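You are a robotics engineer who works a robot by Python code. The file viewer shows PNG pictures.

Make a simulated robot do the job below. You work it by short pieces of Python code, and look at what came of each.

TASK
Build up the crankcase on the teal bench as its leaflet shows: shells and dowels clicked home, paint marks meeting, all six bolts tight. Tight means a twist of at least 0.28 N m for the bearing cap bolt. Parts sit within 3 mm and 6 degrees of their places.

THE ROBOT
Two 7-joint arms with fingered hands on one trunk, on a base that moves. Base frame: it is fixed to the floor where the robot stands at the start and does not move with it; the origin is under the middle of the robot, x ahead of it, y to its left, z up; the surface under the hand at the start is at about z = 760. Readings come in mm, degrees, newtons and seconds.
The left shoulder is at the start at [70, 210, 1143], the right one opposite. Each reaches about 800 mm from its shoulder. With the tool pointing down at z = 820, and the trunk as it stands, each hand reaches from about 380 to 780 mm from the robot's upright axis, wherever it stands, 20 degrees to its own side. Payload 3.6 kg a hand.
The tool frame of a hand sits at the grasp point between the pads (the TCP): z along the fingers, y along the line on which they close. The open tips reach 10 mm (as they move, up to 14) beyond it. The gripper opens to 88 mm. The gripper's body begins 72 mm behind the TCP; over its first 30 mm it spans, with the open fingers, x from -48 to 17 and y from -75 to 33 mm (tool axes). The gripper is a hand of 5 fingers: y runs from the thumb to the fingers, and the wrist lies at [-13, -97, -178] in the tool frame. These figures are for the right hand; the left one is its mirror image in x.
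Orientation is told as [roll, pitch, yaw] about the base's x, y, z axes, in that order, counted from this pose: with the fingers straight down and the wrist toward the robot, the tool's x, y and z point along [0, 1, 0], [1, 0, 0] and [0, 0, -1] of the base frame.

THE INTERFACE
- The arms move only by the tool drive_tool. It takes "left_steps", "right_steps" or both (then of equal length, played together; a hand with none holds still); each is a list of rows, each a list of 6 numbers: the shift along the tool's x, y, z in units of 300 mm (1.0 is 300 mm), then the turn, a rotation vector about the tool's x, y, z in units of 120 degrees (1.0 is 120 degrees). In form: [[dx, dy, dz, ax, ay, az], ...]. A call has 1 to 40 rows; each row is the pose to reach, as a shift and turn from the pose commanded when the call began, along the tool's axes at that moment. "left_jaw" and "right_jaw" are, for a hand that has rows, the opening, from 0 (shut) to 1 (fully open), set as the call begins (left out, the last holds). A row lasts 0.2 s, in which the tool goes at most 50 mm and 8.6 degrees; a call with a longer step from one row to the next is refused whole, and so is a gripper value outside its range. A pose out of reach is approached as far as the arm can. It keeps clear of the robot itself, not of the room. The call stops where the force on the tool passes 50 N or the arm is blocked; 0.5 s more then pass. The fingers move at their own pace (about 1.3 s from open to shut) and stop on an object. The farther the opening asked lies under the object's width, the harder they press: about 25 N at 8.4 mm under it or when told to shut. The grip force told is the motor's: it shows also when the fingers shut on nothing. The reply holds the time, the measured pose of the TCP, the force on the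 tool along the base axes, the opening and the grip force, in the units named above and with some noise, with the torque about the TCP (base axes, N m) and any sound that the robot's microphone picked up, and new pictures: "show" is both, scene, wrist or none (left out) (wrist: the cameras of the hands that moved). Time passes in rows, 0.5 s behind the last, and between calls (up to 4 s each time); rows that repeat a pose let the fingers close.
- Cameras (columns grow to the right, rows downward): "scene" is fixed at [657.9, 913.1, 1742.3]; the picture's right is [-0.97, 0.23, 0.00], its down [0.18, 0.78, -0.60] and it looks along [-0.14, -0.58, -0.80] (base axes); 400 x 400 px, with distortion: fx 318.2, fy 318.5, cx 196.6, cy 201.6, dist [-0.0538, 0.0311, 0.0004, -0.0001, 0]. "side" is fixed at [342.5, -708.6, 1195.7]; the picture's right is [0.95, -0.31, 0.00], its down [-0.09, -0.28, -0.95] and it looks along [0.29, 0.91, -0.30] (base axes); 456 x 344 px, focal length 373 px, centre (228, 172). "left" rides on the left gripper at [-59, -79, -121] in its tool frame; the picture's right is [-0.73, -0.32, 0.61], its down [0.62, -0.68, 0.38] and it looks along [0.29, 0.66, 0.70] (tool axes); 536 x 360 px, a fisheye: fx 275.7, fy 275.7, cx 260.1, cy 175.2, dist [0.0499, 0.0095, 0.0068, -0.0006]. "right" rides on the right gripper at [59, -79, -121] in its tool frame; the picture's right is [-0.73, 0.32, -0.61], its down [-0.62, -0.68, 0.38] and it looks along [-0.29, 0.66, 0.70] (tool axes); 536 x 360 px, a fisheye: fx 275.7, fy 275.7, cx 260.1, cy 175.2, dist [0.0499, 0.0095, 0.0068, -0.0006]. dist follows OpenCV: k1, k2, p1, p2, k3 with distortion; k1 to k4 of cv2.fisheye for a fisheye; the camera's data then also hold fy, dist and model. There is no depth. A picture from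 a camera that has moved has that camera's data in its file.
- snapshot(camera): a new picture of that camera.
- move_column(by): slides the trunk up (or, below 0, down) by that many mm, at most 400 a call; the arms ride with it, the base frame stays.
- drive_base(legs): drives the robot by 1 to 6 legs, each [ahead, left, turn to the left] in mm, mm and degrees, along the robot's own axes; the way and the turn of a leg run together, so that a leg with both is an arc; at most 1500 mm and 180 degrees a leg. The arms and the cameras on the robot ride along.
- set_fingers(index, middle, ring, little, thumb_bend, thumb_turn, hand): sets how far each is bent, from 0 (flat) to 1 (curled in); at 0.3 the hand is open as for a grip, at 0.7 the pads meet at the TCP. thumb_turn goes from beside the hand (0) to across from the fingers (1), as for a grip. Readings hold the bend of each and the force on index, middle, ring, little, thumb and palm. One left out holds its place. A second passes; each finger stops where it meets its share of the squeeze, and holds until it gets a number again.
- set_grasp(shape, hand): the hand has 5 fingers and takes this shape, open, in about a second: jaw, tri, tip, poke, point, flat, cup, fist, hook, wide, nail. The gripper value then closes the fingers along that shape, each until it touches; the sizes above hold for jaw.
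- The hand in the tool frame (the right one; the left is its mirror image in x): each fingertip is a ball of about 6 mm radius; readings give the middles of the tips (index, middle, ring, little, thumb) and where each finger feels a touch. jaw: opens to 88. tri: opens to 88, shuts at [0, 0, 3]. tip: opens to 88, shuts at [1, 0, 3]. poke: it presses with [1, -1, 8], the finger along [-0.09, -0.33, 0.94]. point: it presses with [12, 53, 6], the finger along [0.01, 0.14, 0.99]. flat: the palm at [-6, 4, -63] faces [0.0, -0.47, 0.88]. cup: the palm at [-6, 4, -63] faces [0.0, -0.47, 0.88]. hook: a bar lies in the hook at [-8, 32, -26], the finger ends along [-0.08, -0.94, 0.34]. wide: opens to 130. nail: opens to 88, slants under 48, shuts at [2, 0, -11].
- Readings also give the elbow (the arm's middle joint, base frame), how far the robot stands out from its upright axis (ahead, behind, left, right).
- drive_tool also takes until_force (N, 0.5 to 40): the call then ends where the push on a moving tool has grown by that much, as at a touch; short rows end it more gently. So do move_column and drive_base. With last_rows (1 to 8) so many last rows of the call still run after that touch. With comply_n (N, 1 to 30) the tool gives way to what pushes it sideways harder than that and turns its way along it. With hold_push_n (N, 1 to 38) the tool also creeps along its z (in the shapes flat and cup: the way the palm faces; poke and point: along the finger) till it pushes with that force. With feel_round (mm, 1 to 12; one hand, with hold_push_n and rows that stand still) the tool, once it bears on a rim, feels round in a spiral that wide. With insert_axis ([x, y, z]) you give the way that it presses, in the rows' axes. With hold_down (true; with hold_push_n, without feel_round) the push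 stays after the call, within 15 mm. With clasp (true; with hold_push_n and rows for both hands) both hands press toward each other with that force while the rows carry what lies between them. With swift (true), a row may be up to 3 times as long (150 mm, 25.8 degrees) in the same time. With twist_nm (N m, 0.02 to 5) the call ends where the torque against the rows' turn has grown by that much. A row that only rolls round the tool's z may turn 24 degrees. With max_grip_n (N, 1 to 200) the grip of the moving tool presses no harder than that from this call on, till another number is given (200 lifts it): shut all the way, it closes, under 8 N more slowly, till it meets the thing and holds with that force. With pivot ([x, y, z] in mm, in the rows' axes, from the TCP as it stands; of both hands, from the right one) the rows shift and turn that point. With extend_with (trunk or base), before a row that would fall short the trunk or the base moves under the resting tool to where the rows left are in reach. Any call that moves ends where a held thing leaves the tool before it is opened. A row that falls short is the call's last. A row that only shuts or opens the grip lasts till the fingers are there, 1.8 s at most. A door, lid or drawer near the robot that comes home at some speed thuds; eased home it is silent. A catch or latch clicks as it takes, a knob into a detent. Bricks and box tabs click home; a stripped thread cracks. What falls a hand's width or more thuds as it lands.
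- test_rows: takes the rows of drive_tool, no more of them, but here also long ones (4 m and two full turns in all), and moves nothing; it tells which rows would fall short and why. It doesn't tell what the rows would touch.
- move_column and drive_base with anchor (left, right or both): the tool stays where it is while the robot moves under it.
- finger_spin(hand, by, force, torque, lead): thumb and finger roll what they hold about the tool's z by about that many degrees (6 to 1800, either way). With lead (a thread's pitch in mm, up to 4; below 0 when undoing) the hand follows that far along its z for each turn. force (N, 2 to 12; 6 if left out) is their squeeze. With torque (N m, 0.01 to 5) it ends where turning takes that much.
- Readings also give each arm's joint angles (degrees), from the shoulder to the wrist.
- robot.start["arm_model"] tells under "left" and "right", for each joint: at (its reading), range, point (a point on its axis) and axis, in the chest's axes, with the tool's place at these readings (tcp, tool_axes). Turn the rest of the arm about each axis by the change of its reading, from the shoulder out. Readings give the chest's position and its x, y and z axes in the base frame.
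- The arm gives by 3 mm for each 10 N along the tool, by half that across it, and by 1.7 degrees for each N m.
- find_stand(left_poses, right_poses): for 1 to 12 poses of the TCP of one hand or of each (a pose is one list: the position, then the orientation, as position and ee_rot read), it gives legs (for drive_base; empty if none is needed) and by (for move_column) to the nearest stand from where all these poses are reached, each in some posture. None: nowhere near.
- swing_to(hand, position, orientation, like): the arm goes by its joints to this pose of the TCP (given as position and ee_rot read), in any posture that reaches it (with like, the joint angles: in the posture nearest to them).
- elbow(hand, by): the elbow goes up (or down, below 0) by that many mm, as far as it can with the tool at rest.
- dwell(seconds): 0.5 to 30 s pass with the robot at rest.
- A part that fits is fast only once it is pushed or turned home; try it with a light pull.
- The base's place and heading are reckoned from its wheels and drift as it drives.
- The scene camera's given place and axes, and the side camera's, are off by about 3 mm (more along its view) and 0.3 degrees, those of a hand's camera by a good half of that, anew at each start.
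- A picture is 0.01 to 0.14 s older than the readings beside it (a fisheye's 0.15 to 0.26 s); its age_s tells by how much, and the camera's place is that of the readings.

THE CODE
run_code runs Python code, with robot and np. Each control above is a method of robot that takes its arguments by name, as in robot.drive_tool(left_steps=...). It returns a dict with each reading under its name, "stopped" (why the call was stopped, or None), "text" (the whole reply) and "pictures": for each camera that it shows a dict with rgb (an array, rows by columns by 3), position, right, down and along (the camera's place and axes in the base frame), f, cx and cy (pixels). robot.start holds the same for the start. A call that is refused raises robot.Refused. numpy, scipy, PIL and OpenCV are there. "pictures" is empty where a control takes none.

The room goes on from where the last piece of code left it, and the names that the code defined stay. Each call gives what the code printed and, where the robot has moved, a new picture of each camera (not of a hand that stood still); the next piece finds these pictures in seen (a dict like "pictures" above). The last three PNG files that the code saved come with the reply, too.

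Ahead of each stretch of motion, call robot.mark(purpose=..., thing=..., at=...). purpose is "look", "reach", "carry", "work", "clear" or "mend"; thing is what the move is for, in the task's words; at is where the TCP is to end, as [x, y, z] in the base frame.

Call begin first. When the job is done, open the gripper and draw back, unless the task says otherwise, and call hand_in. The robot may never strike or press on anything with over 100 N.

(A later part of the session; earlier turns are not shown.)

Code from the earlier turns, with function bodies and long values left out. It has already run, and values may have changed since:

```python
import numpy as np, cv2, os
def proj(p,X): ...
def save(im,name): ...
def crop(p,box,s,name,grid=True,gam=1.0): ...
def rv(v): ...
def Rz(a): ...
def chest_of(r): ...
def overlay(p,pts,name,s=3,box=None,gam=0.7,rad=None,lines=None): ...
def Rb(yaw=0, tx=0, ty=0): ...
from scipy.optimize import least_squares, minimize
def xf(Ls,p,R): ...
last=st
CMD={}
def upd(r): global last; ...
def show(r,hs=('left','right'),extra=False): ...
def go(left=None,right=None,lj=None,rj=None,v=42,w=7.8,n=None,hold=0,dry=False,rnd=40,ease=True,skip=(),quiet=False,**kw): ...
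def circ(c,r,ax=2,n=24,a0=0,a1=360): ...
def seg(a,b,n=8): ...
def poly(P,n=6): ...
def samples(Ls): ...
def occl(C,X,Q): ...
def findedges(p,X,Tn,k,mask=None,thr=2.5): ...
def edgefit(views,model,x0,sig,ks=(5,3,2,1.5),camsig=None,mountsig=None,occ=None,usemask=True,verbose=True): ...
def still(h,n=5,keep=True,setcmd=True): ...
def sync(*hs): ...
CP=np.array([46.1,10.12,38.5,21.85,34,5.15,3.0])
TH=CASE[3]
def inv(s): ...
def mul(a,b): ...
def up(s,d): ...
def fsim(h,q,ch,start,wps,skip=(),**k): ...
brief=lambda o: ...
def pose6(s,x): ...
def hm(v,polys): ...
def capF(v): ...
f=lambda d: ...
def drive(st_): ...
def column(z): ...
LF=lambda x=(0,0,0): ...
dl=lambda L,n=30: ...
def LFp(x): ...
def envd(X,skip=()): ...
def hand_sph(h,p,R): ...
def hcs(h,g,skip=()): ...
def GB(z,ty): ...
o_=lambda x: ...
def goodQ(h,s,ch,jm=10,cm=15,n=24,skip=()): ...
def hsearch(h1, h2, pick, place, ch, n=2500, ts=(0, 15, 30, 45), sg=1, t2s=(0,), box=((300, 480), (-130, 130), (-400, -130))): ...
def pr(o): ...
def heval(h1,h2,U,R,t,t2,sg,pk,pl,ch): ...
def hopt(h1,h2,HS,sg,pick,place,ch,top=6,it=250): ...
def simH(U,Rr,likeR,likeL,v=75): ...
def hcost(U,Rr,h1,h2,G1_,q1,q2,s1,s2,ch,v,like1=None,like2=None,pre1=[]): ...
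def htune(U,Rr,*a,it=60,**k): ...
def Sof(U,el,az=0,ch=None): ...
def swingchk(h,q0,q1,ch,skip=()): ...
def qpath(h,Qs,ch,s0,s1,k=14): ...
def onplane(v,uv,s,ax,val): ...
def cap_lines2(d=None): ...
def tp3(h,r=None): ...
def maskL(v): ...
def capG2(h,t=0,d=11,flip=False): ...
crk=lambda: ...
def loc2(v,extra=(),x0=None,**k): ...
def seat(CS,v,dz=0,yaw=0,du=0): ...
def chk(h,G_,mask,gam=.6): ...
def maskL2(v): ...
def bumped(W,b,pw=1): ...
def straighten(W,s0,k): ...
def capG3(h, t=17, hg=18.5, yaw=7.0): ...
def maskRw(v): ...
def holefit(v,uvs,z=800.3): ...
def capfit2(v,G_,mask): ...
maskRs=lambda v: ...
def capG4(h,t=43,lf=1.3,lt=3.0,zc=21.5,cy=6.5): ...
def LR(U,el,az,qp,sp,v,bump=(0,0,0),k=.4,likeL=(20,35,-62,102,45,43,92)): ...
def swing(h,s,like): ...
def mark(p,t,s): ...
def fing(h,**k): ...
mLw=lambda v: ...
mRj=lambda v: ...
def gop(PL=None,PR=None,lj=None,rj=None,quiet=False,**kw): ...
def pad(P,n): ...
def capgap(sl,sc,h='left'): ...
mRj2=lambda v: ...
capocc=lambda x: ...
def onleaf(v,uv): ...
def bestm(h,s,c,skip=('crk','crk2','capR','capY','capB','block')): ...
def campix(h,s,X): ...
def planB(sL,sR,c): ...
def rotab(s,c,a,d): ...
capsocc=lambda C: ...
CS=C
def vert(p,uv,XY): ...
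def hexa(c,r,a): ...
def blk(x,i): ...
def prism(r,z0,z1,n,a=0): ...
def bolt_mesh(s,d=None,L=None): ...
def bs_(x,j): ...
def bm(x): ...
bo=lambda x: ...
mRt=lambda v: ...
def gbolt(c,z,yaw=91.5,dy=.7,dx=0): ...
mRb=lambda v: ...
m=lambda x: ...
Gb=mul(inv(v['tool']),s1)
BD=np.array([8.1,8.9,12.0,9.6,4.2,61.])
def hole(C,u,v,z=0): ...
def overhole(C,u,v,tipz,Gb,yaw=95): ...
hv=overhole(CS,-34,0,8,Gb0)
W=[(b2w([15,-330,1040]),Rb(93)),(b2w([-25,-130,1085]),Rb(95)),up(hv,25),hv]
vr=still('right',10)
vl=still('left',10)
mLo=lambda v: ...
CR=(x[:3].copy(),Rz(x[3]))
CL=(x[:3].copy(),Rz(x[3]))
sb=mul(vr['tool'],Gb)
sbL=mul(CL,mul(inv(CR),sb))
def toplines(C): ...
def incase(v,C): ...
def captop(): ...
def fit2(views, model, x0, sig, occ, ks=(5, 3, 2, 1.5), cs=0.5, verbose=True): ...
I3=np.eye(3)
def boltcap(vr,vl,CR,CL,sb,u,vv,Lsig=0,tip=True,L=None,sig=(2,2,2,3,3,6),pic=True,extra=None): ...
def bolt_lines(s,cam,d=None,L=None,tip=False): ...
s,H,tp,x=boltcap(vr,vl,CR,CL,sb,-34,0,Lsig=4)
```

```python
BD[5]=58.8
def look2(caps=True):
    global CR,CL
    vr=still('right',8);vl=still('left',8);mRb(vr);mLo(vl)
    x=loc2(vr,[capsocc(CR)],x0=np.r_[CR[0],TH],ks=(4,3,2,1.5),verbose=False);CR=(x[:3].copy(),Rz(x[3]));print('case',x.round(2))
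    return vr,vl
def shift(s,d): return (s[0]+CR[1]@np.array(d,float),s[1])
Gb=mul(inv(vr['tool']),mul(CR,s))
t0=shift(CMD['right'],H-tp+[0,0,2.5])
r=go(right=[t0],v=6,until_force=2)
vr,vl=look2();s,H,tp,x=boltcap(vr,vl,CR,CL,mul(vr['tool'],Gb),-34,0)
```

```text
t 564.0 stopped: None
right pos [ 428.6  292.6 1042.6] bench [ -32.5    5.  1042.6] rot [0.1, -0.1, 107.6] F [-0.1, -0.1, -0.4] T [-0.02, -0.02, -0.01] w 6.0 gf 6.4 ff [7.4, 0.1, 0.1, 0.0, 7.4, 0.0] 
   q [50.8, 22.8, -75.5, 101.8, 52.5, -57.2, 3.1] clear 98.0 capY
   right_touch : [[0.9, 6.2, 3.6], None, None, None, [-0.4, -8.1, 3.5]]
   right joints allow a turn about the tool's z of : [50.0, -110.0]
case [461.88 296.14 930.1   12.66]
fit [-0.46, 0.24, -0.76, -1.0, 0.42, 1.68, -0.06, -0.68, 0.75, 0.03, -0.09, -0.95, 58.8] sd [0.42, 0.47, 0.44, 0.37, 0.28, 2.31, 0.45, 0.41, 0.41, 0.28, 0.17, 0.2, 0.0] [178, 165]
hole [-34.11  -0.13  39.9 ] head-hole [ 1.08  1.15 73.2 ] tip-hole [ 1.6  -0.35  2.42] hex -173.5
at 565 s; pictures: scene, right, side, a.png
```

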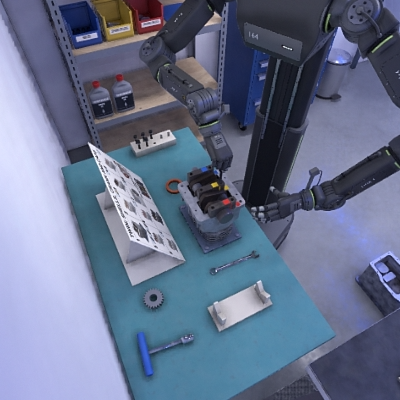

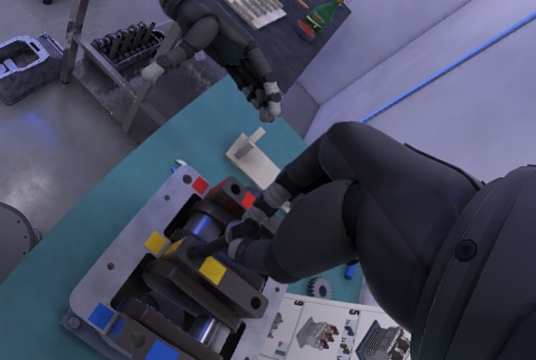

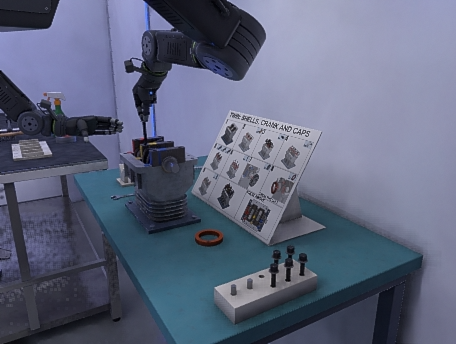

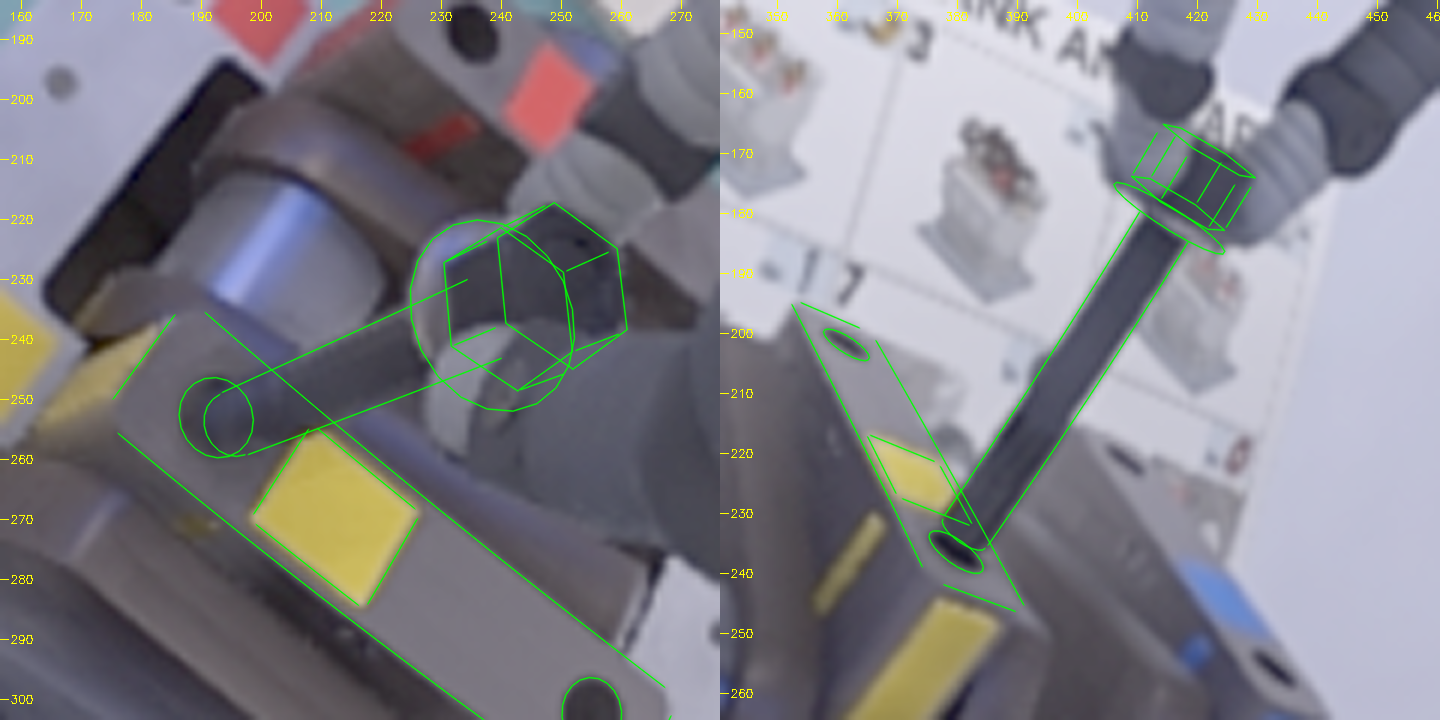

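```python
def insert(s,H,tp,depth=56,uf=2.0):
    c=CMD['right'];d=H-tp;dh=H-s[0];h0=tp[2]-H[2]
    P=[shift(c,[d[0],d[1],-max(0,h0-2.)]),shift(c,[d[0],d[1],-h0+1]),shift(c,[d[0],d[1],-h0-1.5]),shift(c,[d[0],d[1],-h0-4.5])]
    z=4.5
    while z<depth:
        z=min(depth,z+4.8);k=min(1,(z-4.5)/20);P.append(shift(c,[(1-k)*d[0]+k*dh[0],(1-k)*d[1]+k*dh[1],-h0-z]))
    z0=c[0][2]-h0;r=gop(PR=P,until_force=uf);print('depth',round(z0-r['right_position'][2],1));return r,z0
Gb=mul(inv(vr['tool']),mul(CR,s))
r,z0=insert(s,H,tp)
vr,vl=look2();show(last,['right'],True)
dep=z0-vr['tool'][0][2]
s,H,tp,x=boltcap(vr,vl,CR,CL,mul(vr['tool'],Gb),-34,0,tip=dep<3,L=None if dep<3 else max(0,58.8-dep))
```

```text
t 568.3 stopped: stopped in row 15 (right hand): the force on the tool changed by as much as was asked; the commanded pose now lies on the row's line, as far along as the tool got
right pos [427.1 289.6 985.1] bench [-34.6   2.4 985.1] rot [0.1, -0.1, 107.6] F [-0.4, 1.5, -0.6] T [0.01, -0.02, 0.01] w 7.7 gf 9.7 ff [10.5, 0.0, 0.0, 0.0, 9.0, 0.0] 
   q [46.1, 21.6, -77.7, 95.0, 49.9, -50.5, -0.8] clear 44.0 capY
   right_touch : [[0.8, 6.4, 4.0], None, None, None, [0.5, -7.9, 2.2]]
   right joints allow a turn about the tool's z of : [50.0, -100.0]
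   stopped in row 15 (right hand) : the force on the tool changed by as much as was asked; the commanded pose now lies on the row's line, as far along as the tool got
depth 54.6
case [460.82 295.66 929.61  12.76]
t 568.8 stopped: None
right pos [427.  289.5 985.1] bench [-34.7   2.3 985.1] rot [0.1, -0.1, 107.5] F [0.3, 1.6, -1.3] T [0.0, -0.01, -0.01] w 7.7 gf 10.1 ff [10.6, 0.2, 0.1, 0.1, 8.8, 0.1] 
   q [46.1, 21.6, -77.7, 95.0, 49.9, -50.5, -0.8] clear 44.0 capY
   tips [[1.3, 8.9, 4.2], [-7.9, -2.6, -48.7], [-20.4, -3.9, -55.3], [-30.8, -5.1, -59.3], [0.6, -12.0, 1.8]] bend [0.66, 1.0, 1.0, 1.0, 0.65, 1.0]
   left_mean force : [-0.06, -0.11, -0.05]
   right_mean force : [0.06, 1.83, -1.74]
   right_touch : [[0.7, 6.7, 3.6], None, None, None, [0.7, -7.4, 2.2]]
   _dw : True
fit [0.06, -0.78, 0.09, 0.74, 0.48, -3.14, 0.14, -0.82, 0.8, 0.04, 0.03, -0.99, 58.8] sd [0.47, 0.51, 0.51, 1.99, 1.64, 2.06, 0.49, 0.43, 0.42, 0.28, 0.18, 0.3, 0.0] [82, 106]
hole [-33.84  -0.25  40.01] head-hole [-0.09  0.77 17.11] tip-hole [  1.05  -1.59 -53.64] hex -176.7
at 569 s; pictures: scene, right, side, a.png
```

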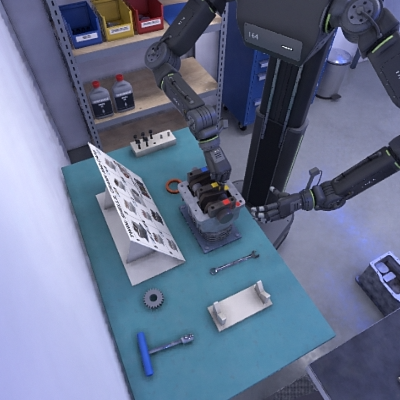

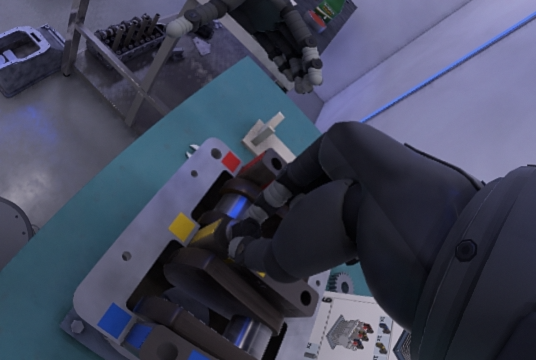

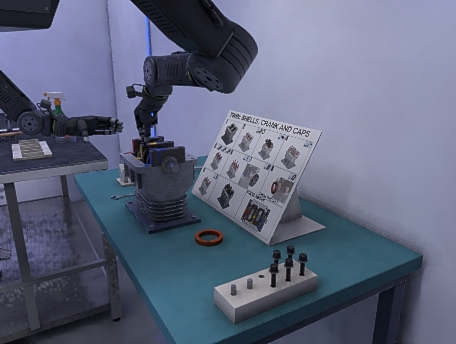

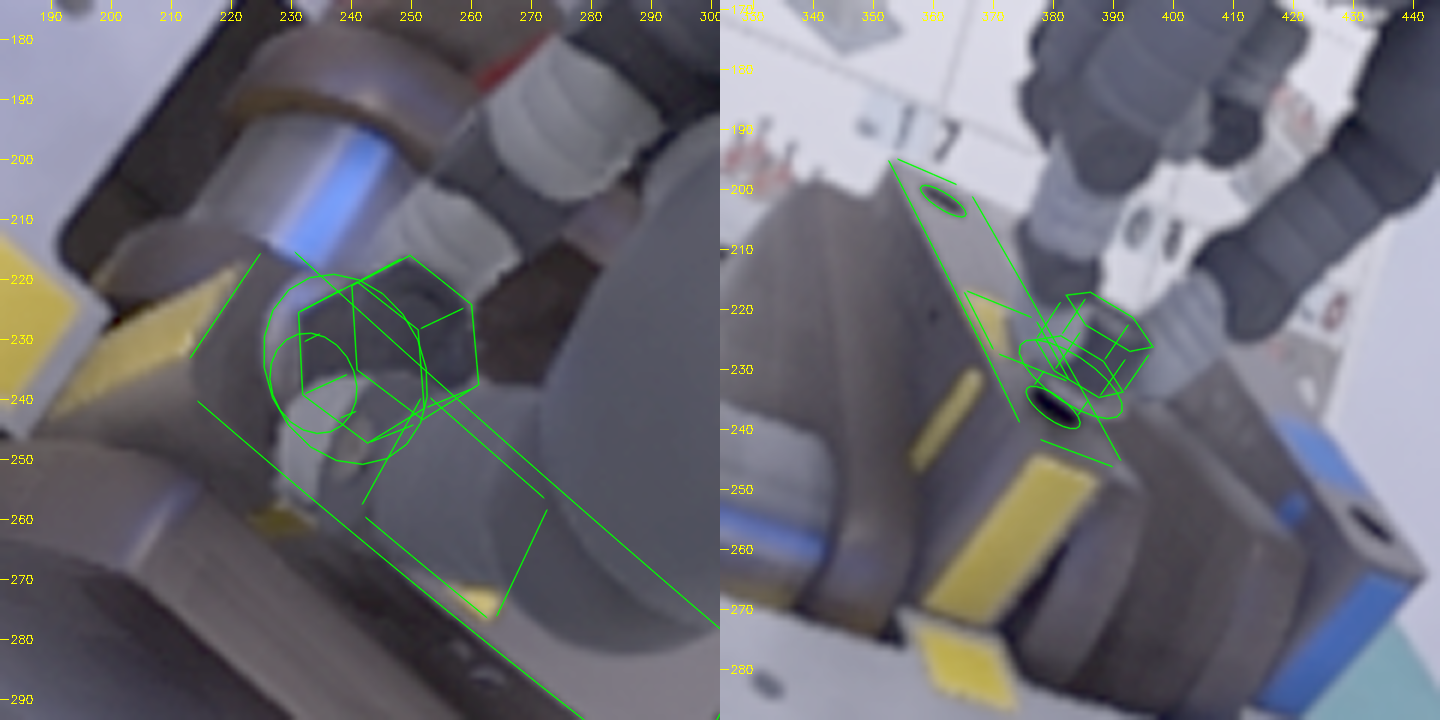

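```python
mark('work','bearing cap bolt',CMD['right'])
r=upd(robot.finger_spin(hand='right',by=1800,lead=1.25,torque=.36));print(r['text'])
sync('right')
vr,vl=look2()
sb=mul(vr['tool'],Gb)
save(np.hstack([overlay(vr,None,None,6,(180,170,300,290),gam=.5,lines=bolt_lines(sb,vr['position'],L=0)),crop(vl,(325,170,445,290),6,None,gam=.5)]),'a.png')
```

```text
clock: 657.6
left_position: [330.3, 391.8, 986.8]
left_ee_rot: [-68.7, -11.1, 41.3]
left_force: [0.4, 0.0, -0.9]
left_mean force: [0.03, -0.11, -0.13]
left_torque: [-0.01, 0.01, -0.01]
left_gripper_width: 116.7
left_finger_force: 0.1
left_shape: wide
left_bend: [0.19, 0.2, 0.18, 0.07, 0.0, 1.0]
left_finger forces: [0.1, 0.1, 0.1, 0.0, 0.1, 0.0]
left_fingertips: [[-4.4, 64.0, -6.7], [9.6, 64.2, -6.0], [22.5, 65.2, -8.7], [36.6, 61.0, -26.4], [-0.1, -64.9, -6.4]]
left_joint angles: [36.6, 62.6, -97.4, 89.4, 56.2, 42.4, 66.5]
left_elbow: [-32.7, 452.9, 1259.9]
right_position: [417.4, 288.4, 981.7]
right_ee_rot: [0.0, -0.1, 67.7]
right_force: [0.1, 1.8, 1.0]
right_mean force: [-1.14, 1.24, -0.01]
right_torque: [-0.03, 0.0, 0.01]
right_gripper_width: 20.4
right_finger_force: 0.1
right_shape: tip
right_bend: [0.61, 0.93, 0.95, 0.96, 0.61, 1.0]
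right_finger forces: [0.9, 0.1, 0.1, 0.0, 0.0, 0.1]
right_fingertips: [[1.9, 16.1, 3.4], [-7.5, -2.6, -38.9], [-21.2, -6.3, -47.1], [-29.9, -6.3, -51.9], [-0.5, -16.7, 2.4]]
right_touch: [[-2.9, 11.3, 2.9], -, -, -, -]
right_joint angles: [29.3, 14.6, -67.4, 102.3, 8.8, -70.8, 41.6]
right_elbow: [460.6, -91.8, 1137.9]
trunk travel left (down, up): [-932.0, 8.0]
robot x, y, heading: [124.1, -24.7, 37.5]
stands out: [492.0, 267.0, 536.0, 322.0]
chest position: [123.1, -19.7, 1395.9]
chest axes: [[0.7948, 0.6068, -0.0021], [-0.6068, 0.7948, -0.0015], [0.0008, 0.0025, 1.0]]
fingers rolled: 1564.0
strokes: 30
case [460.19 296.48 930.19  12.7 ]
at 658 s; pictures: scene, right, side, a.png
```

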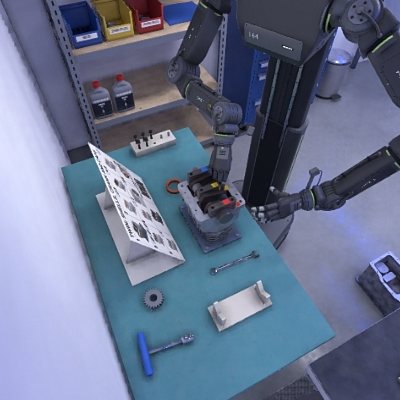

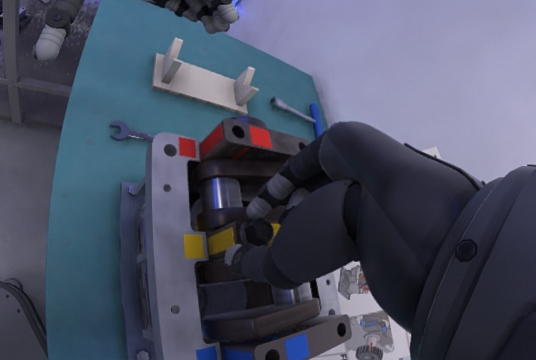

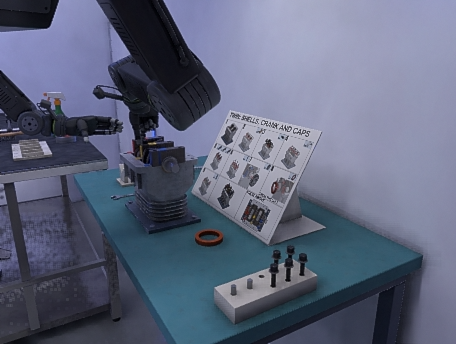

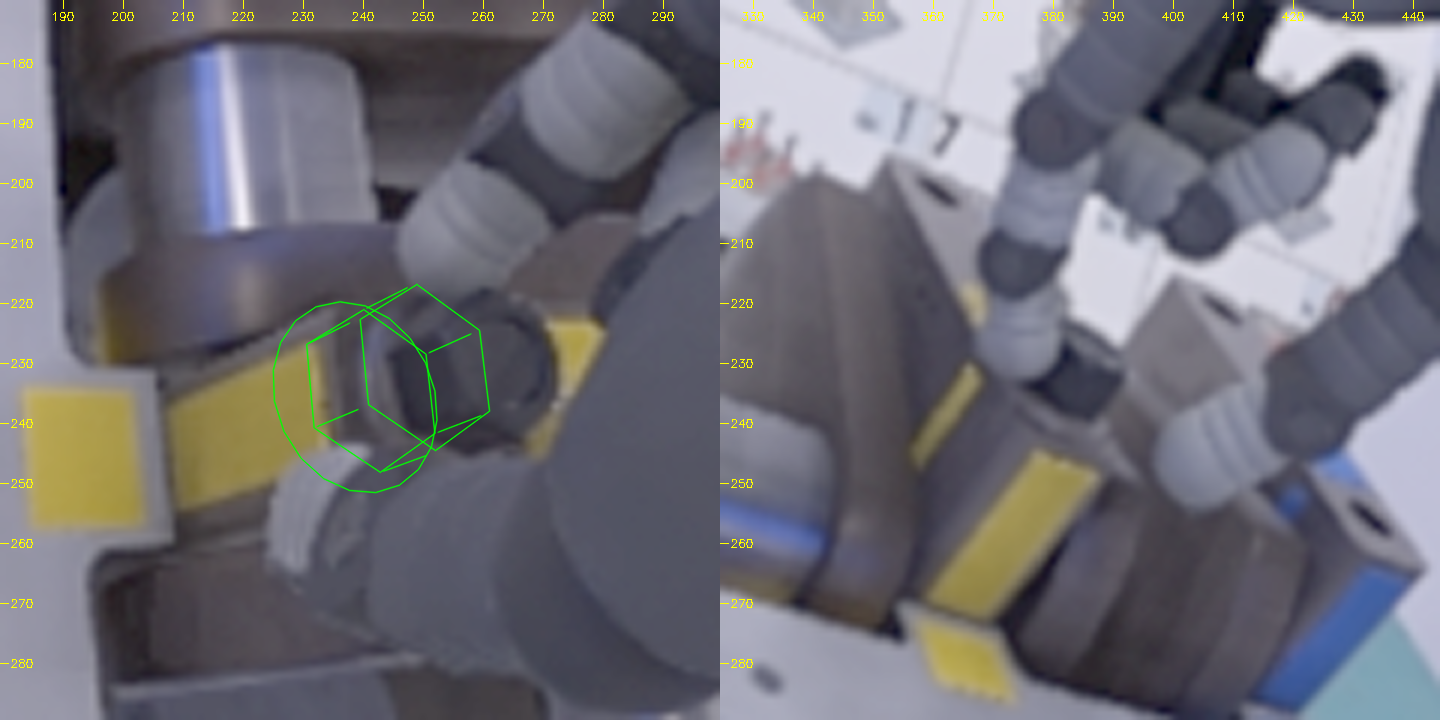

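```python
def mtips(v,extra=0):
    # mask of the right hand in its own picture, from the tips' places
    hm(v,[[(290,148),(330,115),(536,110),(536,360),(330,292),(280,290),(262,262),(272,240),(279,224)]])
    T=np.array(last['right_fingertips'])[[0,4]];p,R=v['tool']
    for t,b in zip(T,([1,22,-30],[0,-22,-32])):
        for k in np.linspace(0,1,7):
            X=p+R@((1-k)*(t+[-.9,-1,.6])+k*(np.array(b)+[0,t[1]*.35,0]));uv=proj(v,X[None])[0];cv2.circle(v['mask'],tuple(int(round(a)) for a in uv),int((7.2+2.5*k+extra)*v['f']/np.linalg.norm(X-v['position'])),1,-1)
def headfit(vr,vl,u,vv,h=12.5,pic=True,angs=(0,15,30,45)):
    mtips(vr);best=None
    a,b=incase(vr,CR),incase(vl,CL)
    for an in angs:
        s0=(np.array([u,vv,39.9+h]),Rz(an));sc_=0
        X,Tn=samples(bolt_lines(s0,a['position'],L=0)[:12]);
        if 'spl' not in a: findedges(a,X[:1],Tn[:1],2)
        xx,_,_=edgefit([a],lambda x:bolt_lines(pose6(s0,x),a['position'],L=0),np.zeros(6),[1.2,1.2,1,0,0,8],ks=(4,3,2),occ=lambda x:bolt_mesh(pose6(s0,x),L=0),verbose=False)
        s1=pose6(s0,xx);X,Tn=samples(bolt_lines(s1,a['position'],L=0));e,n,w=findedges(a,X,Tn,1.5,a['mask']);w=w*~occl(a['position'],X,bolt_mesh(s1,L=0))
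        sc_=(w*np.exp(-(((proj(a,X)-e)*n).sum(1)/.6)**2)).sum()
        if best is None or sc_>best[0]: best=(sc_,s1)
    return boltcap(vr,vl,CR,CL,mul(CR,best[1]),u,vv,tip=False,L=0,sig=(1,1,1.5,.3,.3,5),pic=pic)
s,H,tp,x=headfit(vr,vl,-34,0)
print('head in tool',mul(inv(vr['tool']),mul(CR,s))[0].round(1))
```

```text
fit [0.53, -0.03, -0.5, 0.0, 0.01, 0.44, 0.24, -0.24, 0.62, 0.02, 0.11, 0.08, 58.8] sd [0.42, 0.46, 0.47, 0.3, 0.3, 2.11, 0.55, 0.43, 0.46, 0.29, 0.22, 0.52, 0.0] [50, 110]
hole [-33.69  -0.3   39.88] head-hole [-0.36  0.74 11.45] tip-hole [ -0.37   0.74 -59.35] hex 38.4
head in tool [-8.4  4.9  0.6]
at 658 s; pictures: a.png
```

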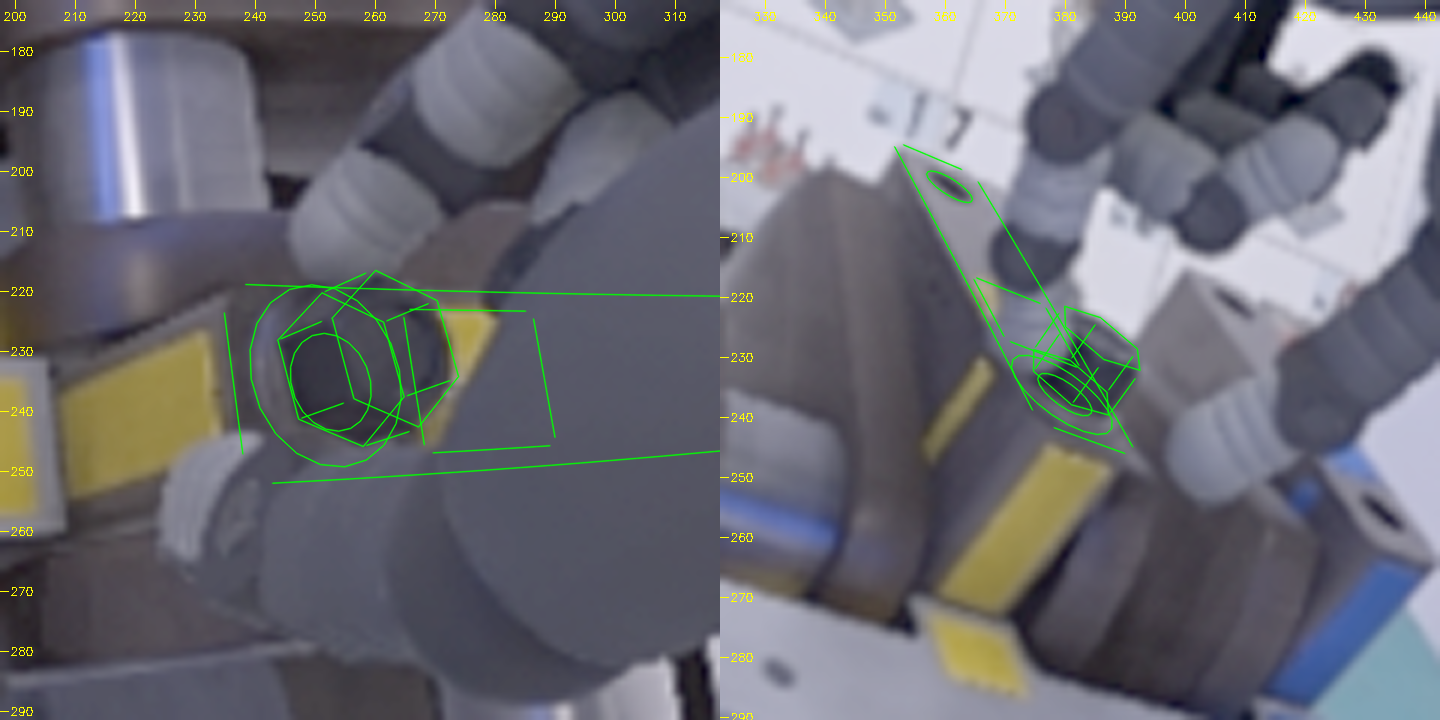

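```python
def ghead(C,X,yaw,dep=4.0,off=(-.0,.7)):
    # tool pose that pinches a head whose top centre is X (case frame)
    R=Rb(yaw);return (C[0]+C[1]@(np.array(X,float)-[0,0,dep])-R@[off[0],-off[1],2.8],R)
g=ghead(CR,s[0],128.4);c=CMD['right'];ch=chest_of(last);qR=np.array(last['right_joint angles'])
W=[(c[0]+[0,0,13],c[1]),up(g,14),g];o=fsim('right',qR,ch,c,W,rnd=5,skip=('crk','crk2','capR','capY','capB'));print(brief(o))
mark('mend','bearing cap bolt',g)
r=go(right=W,rj=.27,rnd=5,v=20,until_force=4)
vr,vl=look2();hx=np.degrees(np.arctan2(s[1][1,0],s[1][0,0]))
s,H,tp,x=headfit(vr,vl,-34,0,angs=(hx,))
print('head in tool',mul(inv(vr['tool']),mul(CR,s))[0].round(1))
```

```text
{'q': [51, 16, -77, 80, 82, -58, -52], 'jm': 10.0, 'c': 117.0, 'hc': 71.0, 'err': 0.3, 'n': 12.0}
t 661.2 stopped: None
right pos [426.4 289.5 980.8] bench [-35.3   2.4 980.8] rot [0.3, 0.2, 140.7] F [0.3, 0.1, 0.5] T [0.05, 0.0, 0.04] w 23.2 gf 0.1 ff [0.1, 0.1, 0.0, 0.1, 0.0, 0.1] 
   q [50.5, 16.6, -77.4, 80.4, 81.2, -57.9, -51.4] clear 37.0 capY
   right joints allow a turn about the tool's z of : [90.0, -70.0]
case [461.77 297.11 930.54  12.78]
fit [0.41, 0.3, -0.4, -0.01, -0.01, -0.29, 0.15, -0.4, 0.58, 0.02, -0.03, -0.11, 58.8] sd [0.38, 0.46, 0.51, 0.3, 0.3, 2.08, 0.42, 0.42, 0.38, 0.28, 0.21, 0.25, 0.0] [114, 79]
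hole [-33.87  -0.34  39.76] head-hole [-0.24  0.52 11.66] tip-hole [ -0.22   0.52 -59.14] hex 38.2
head in tool [-1.7 -0.9 -1.6]
at 662 s; pictures: scene, right, side, a.png
```

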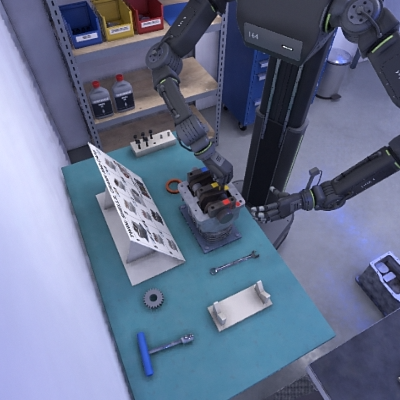

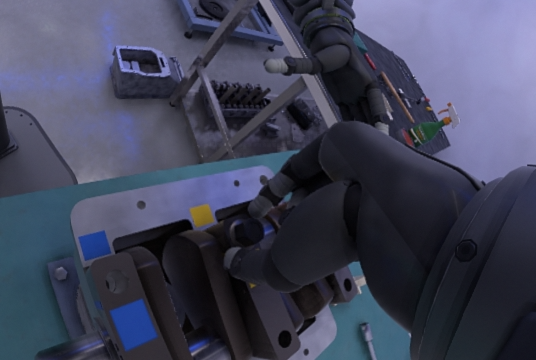

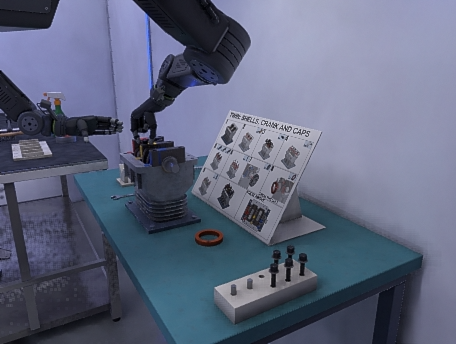

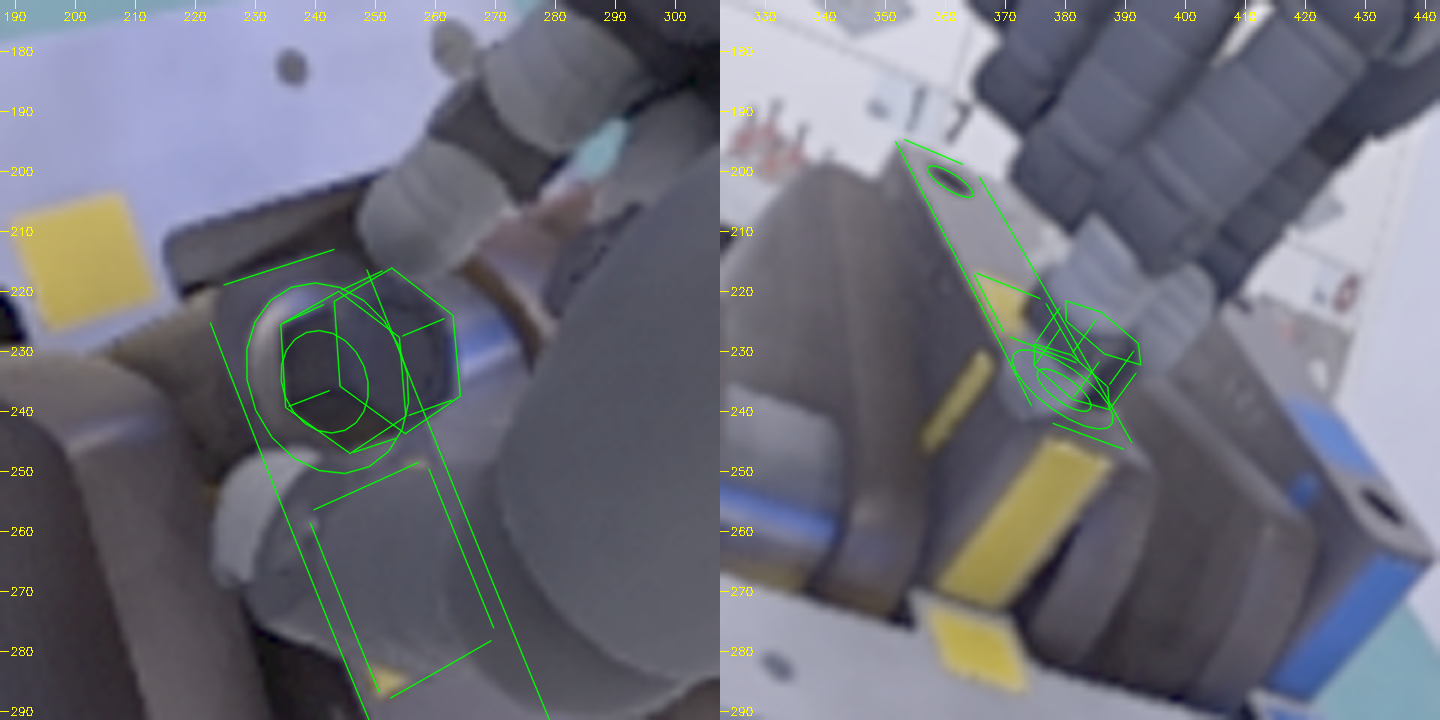

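```python
c=CMD['right'];g=(c[0]+c[1]@[-1.8,.3,0],c[1])
mark('work','bearing cap bolt',g)
r=gop(PR=[g]*5,rj=0,max_grip_n=200);show(r,['right'],True)
def twist(a,tw=.36,step=4,**kw):
    c=CMD['right'];n=int(np.ceil(abs(a)/step));P=[(c[0],c[1]@rv([0,0,a*(i+1)/n])) for i in range(n)]
    y0=last['right_ee_rot'][2];r=gop(PR=P,quiet=True,twist_nm=tw,**kw)
    print('turned',round(y0-r['right_ee_rot'][2],1),r['stopped'],'T',r['right_torque'],'F',r['right_force'],'ff',r['right_finger forces'],'tips',r['right_fingertips'][0],r['right_fingertips'][4],r.get('sound'));return r
r=twist(16,step=3)
vr,vl=look2();print(last['right_torque'],last.get('right_touch'))
s,H,tp,x=headfit(vr,vl,-34,0,angs=(hx-8,hx))
```

```text
t 663.3 stopped: None
right pos [426.9 291.  980.1] bench [-34.5   3.8 980.1] rot [0.3, 0.2, 140.6] F [0.3, 0.3, 0.3] T [0.0, 0.02, -0.01] w 7.0 gf 25.1 ff [22.7, 0.0, 0.0, 0.0, 23.0, 0.1] 
   q [50.5, 16.3, -77.3, 80.1, 81.2, -57.9, -51.4] clear 37.0 capY
   left_mean force : [0.16, 0.19, -0.01]
   right_mean force : [0.45, -0.01, 0.1]
   right_touch : [[0.9, 8.0, 3.4], None, None, None, [0.3, -7.6, 0.7]]
   right joints allow a turn about the tool's z of : [90.0, -60.0]
t 663.3 stopped: None
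right pos [426.9 291.  980.1] bench [-34.5   3.8 980.1] rot [0.3, 0.2, 140.6] F [0.3, 0.3, 0.3] T [0.0, 0.02, -0.01] w 7.0 gf 25.1 ff [22.7, 0.0, 0.0, 0.0, 23.0, 0.1] 
   q [50.5, 16.3, -77.3, 80.1, 81.2, -57.9, -51.4] clear 37.0 capY
   tips [[1.2, 9.0, 3.6], [-6.9, -1.5, -46.3], [-19.8, -5.7, -52.5], [-29.5, -6.9, -56.4], [-0.2, -10.1, 2.4]] bend [0.66, 0.98, 0.99, 1.0, 0.66, 1.0]
   left_mean force : [0.16, 0.19, -0.01]
   right_mean force : [0.45, -0.01, 0.1]
   right_touch : [[0.9, 8.0, 3.4], None, None, None, [0.3, -7.6, 0.7]]
   right joints allow a turn about the tool's z of : [90.0, -60.0]
turned 15.6 None T [0.0, 0.05, 0.01] F [-2.3, -2.0, 0.4] ff [24.2, 0.1, 0.0, 0.0, 23.9, 0.1] tips [1.2, 9.0, 3.6] [-3.3, -9.7, 2.4] None
case [461.64 297.16 930.48  12.63]
[0.0, 0.02, 0.05] [[1.6, 7.2, 2.5], None, None, None, [-1.0, -6.9, 2.1]]
fit [0.48, 0.24, -0.47, 0.01, -0.01, -1.03, 0.2, -0.34, 0.82, 0.0, -0.04, -0.09, 58.8] sd [0.4, 0.47, 0.49, 0.3, 0.3, 2.7, 0.44, 0.42, 0.4, 0.28, 0.19, 0.24, 0.0] [86, 85]
hole [-33.83  -0.29  40.  ] head-hole [-0.07  0.31 11.56] tip-hole [ -0.06   0.33 -59.24] hex 33.8
at 666 s; pictures: scene, right, side, a.png
```

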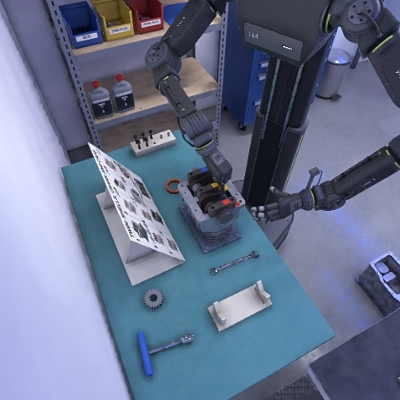

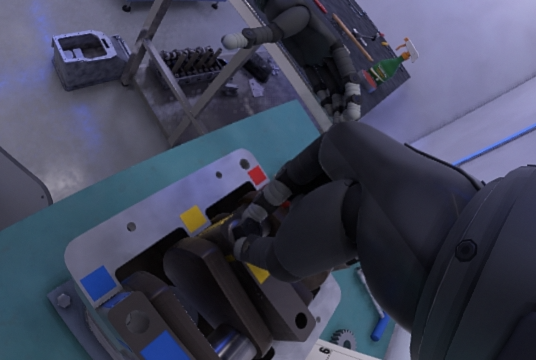

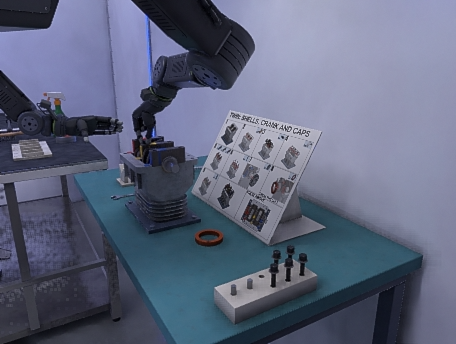

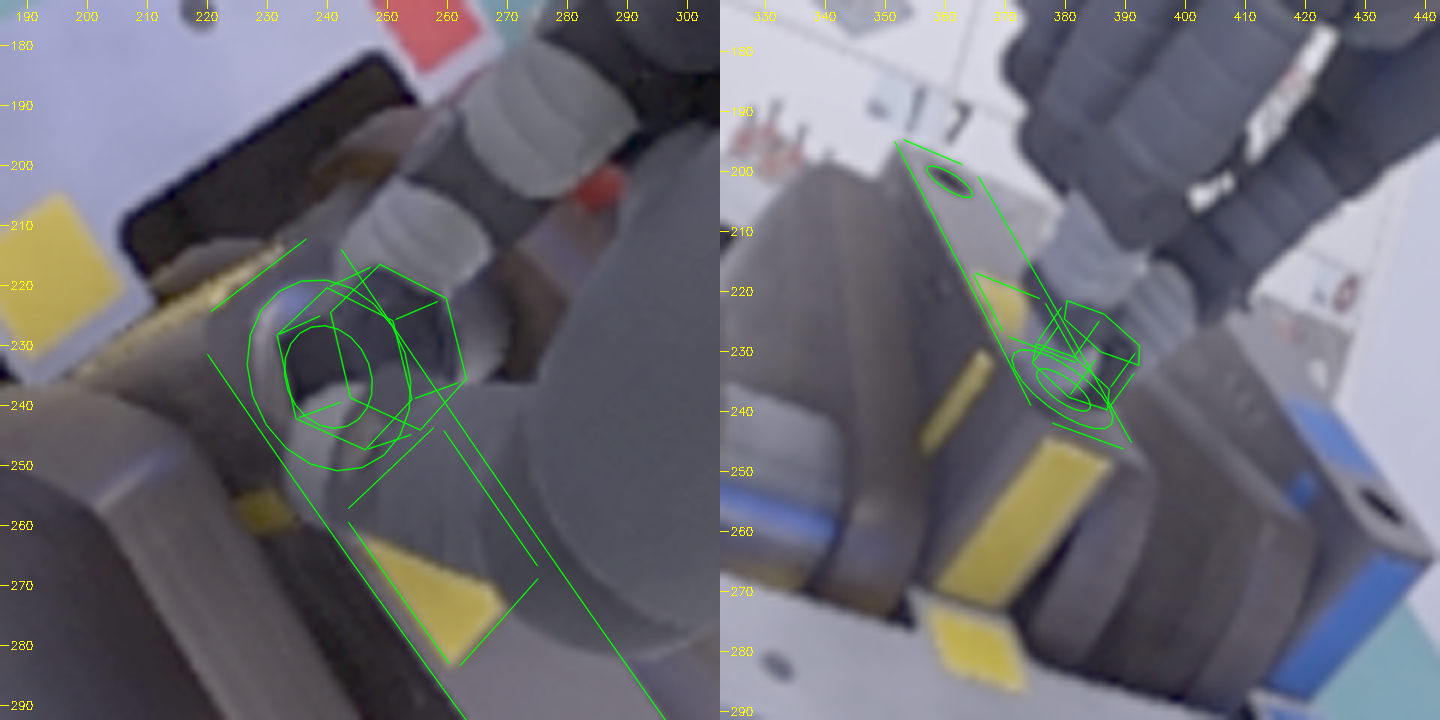

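```python
r=twist(24,step=4)
print(r.get('right_touch'))
vr,vl=look2();print(last['right_torque'],last.get('right_touch'),last['right_mean force'])
s,H,tp,x=headfit(vr,vl,-34,0,angs=(hx-40,hx-25,hx-10))
```

```text
turned 24.0 None T [0.02, 0.05, 0.2] F [-3.8, -1.3, 0.3] ff [29.3, 0.0, 0.1, 0.0, 28.2, 0.1] tips [2.4, 9.4, 2.6] [-4.1, -9.4, 2.4] None
[[1.3, 6.9, 3.4], None, None, None, [-2.4, -6.5, 1.2]]
case [461.34 296.04 930.89  12.69]
[0.0, 0.03, 0.19] [[0.5, 7.3, 3.3], None, None, None, [-2.2, -5.9, 2.0]] [-2.93, -0.93, -0.56]
fit [0.48, 0.25, -0.48, -0.0, -0.02, -0.46, 0.08, -0.33, 0.76, 0.02, 0.02, -0.33, 58.8] sd [0.41, 0.43, 0.49, 0.3, 0.3, 1.98, 0.59, 0.43, 0.44, 0.29, 0.21, 0.33, 0.0] [51, 90]
hole [-33.91  -0.15  39.98] head-hole [-0.09  0.3  11.36] tip-hole [ -0.07   0.31 -59.44] hex 24.9
at 668 s; pictures: scene, right, side, a.png
```

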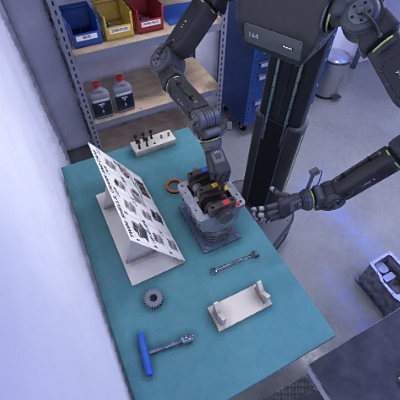

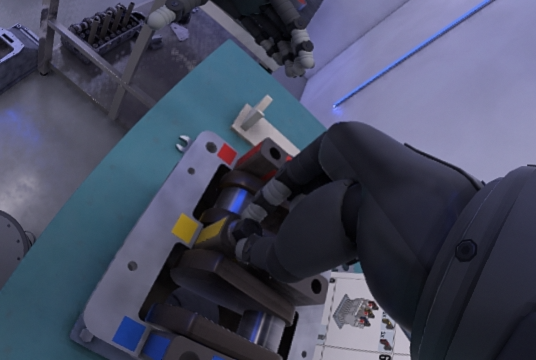

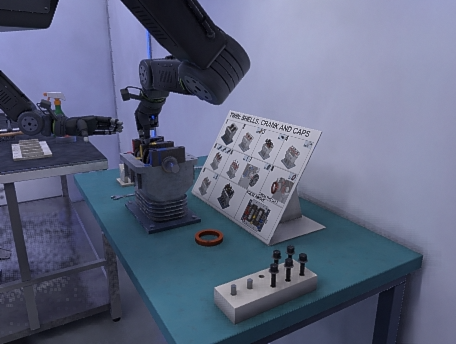

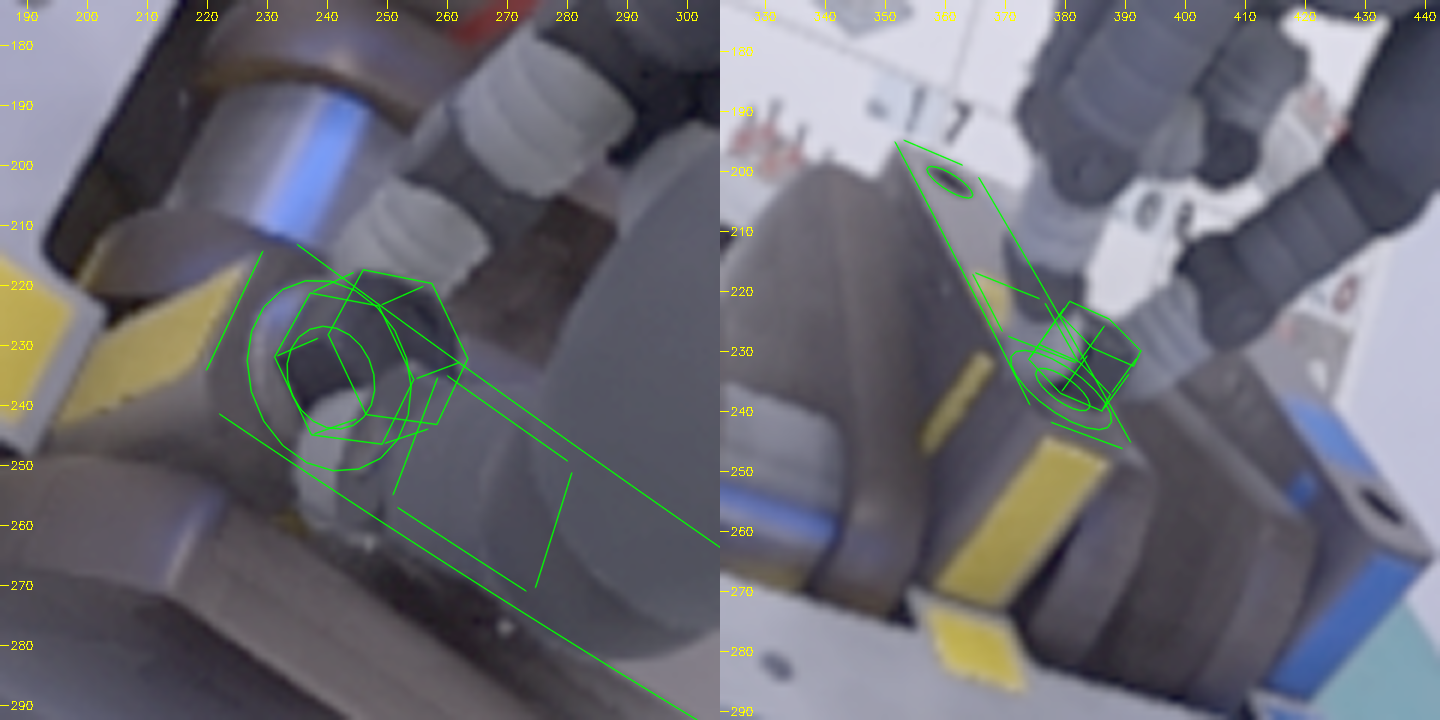

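```python
r=twist(30,tw=.17,step=3)
print(r.get('right_touch'),r['right_joint angles'])
vr,vl=look2();print(last['right_torque'],last.get('right_touch'),last['right_mean force'])
s,H,tp,x=headfit(vr,vl,-34,0,angs=(hx-55,hx-40,hx-25,hx-10))
```

```text
turned 29.4 None T [0.09, 0.06, 0.27] F [-5.5, 4.3, 0.5] ff [38.5, 0.0, 0.1, 0.0, 31.9, 0.0] tips [4.0, 6.1, 3.2] [-9.6, -9.4, 1.2] None
[[1.5, 6.2, 3.2], None, None, None, [-6.0, -8.0, -0.6]] [31.6, 15.9, -67.9, 100.6, 13.5, -67.1, 38.2]
case [460.34 295.75 930.59  12.76]
[0.08, 0.06, 0.22] [[1.6, 6.4, 3.6], None, None, None, [-5.3, -7.2, 0.3]] [-5.94, 3.66, 0.08]
fit [-0.05, -0.12, -0.37, -0.02, 0.0, -0.35, -0.13, -0.59, 0.7, 0.03, 0.03, -0.09, 58.8] sd [0.45, 0.44, 0.51, 0.3, 0.3, 1.99, 0.53, 0.42, 0.46, 0.29, 0.21, 0.49, 0.0] [49, 94]
hole [-34.11  -0.55  39.92] head-hole [-0.3   0.57 11.53] tip-hole [ -0.29   0.55 -59.27] hex 22.2
at 671 s; pictures: scene, right, side, a.png
```

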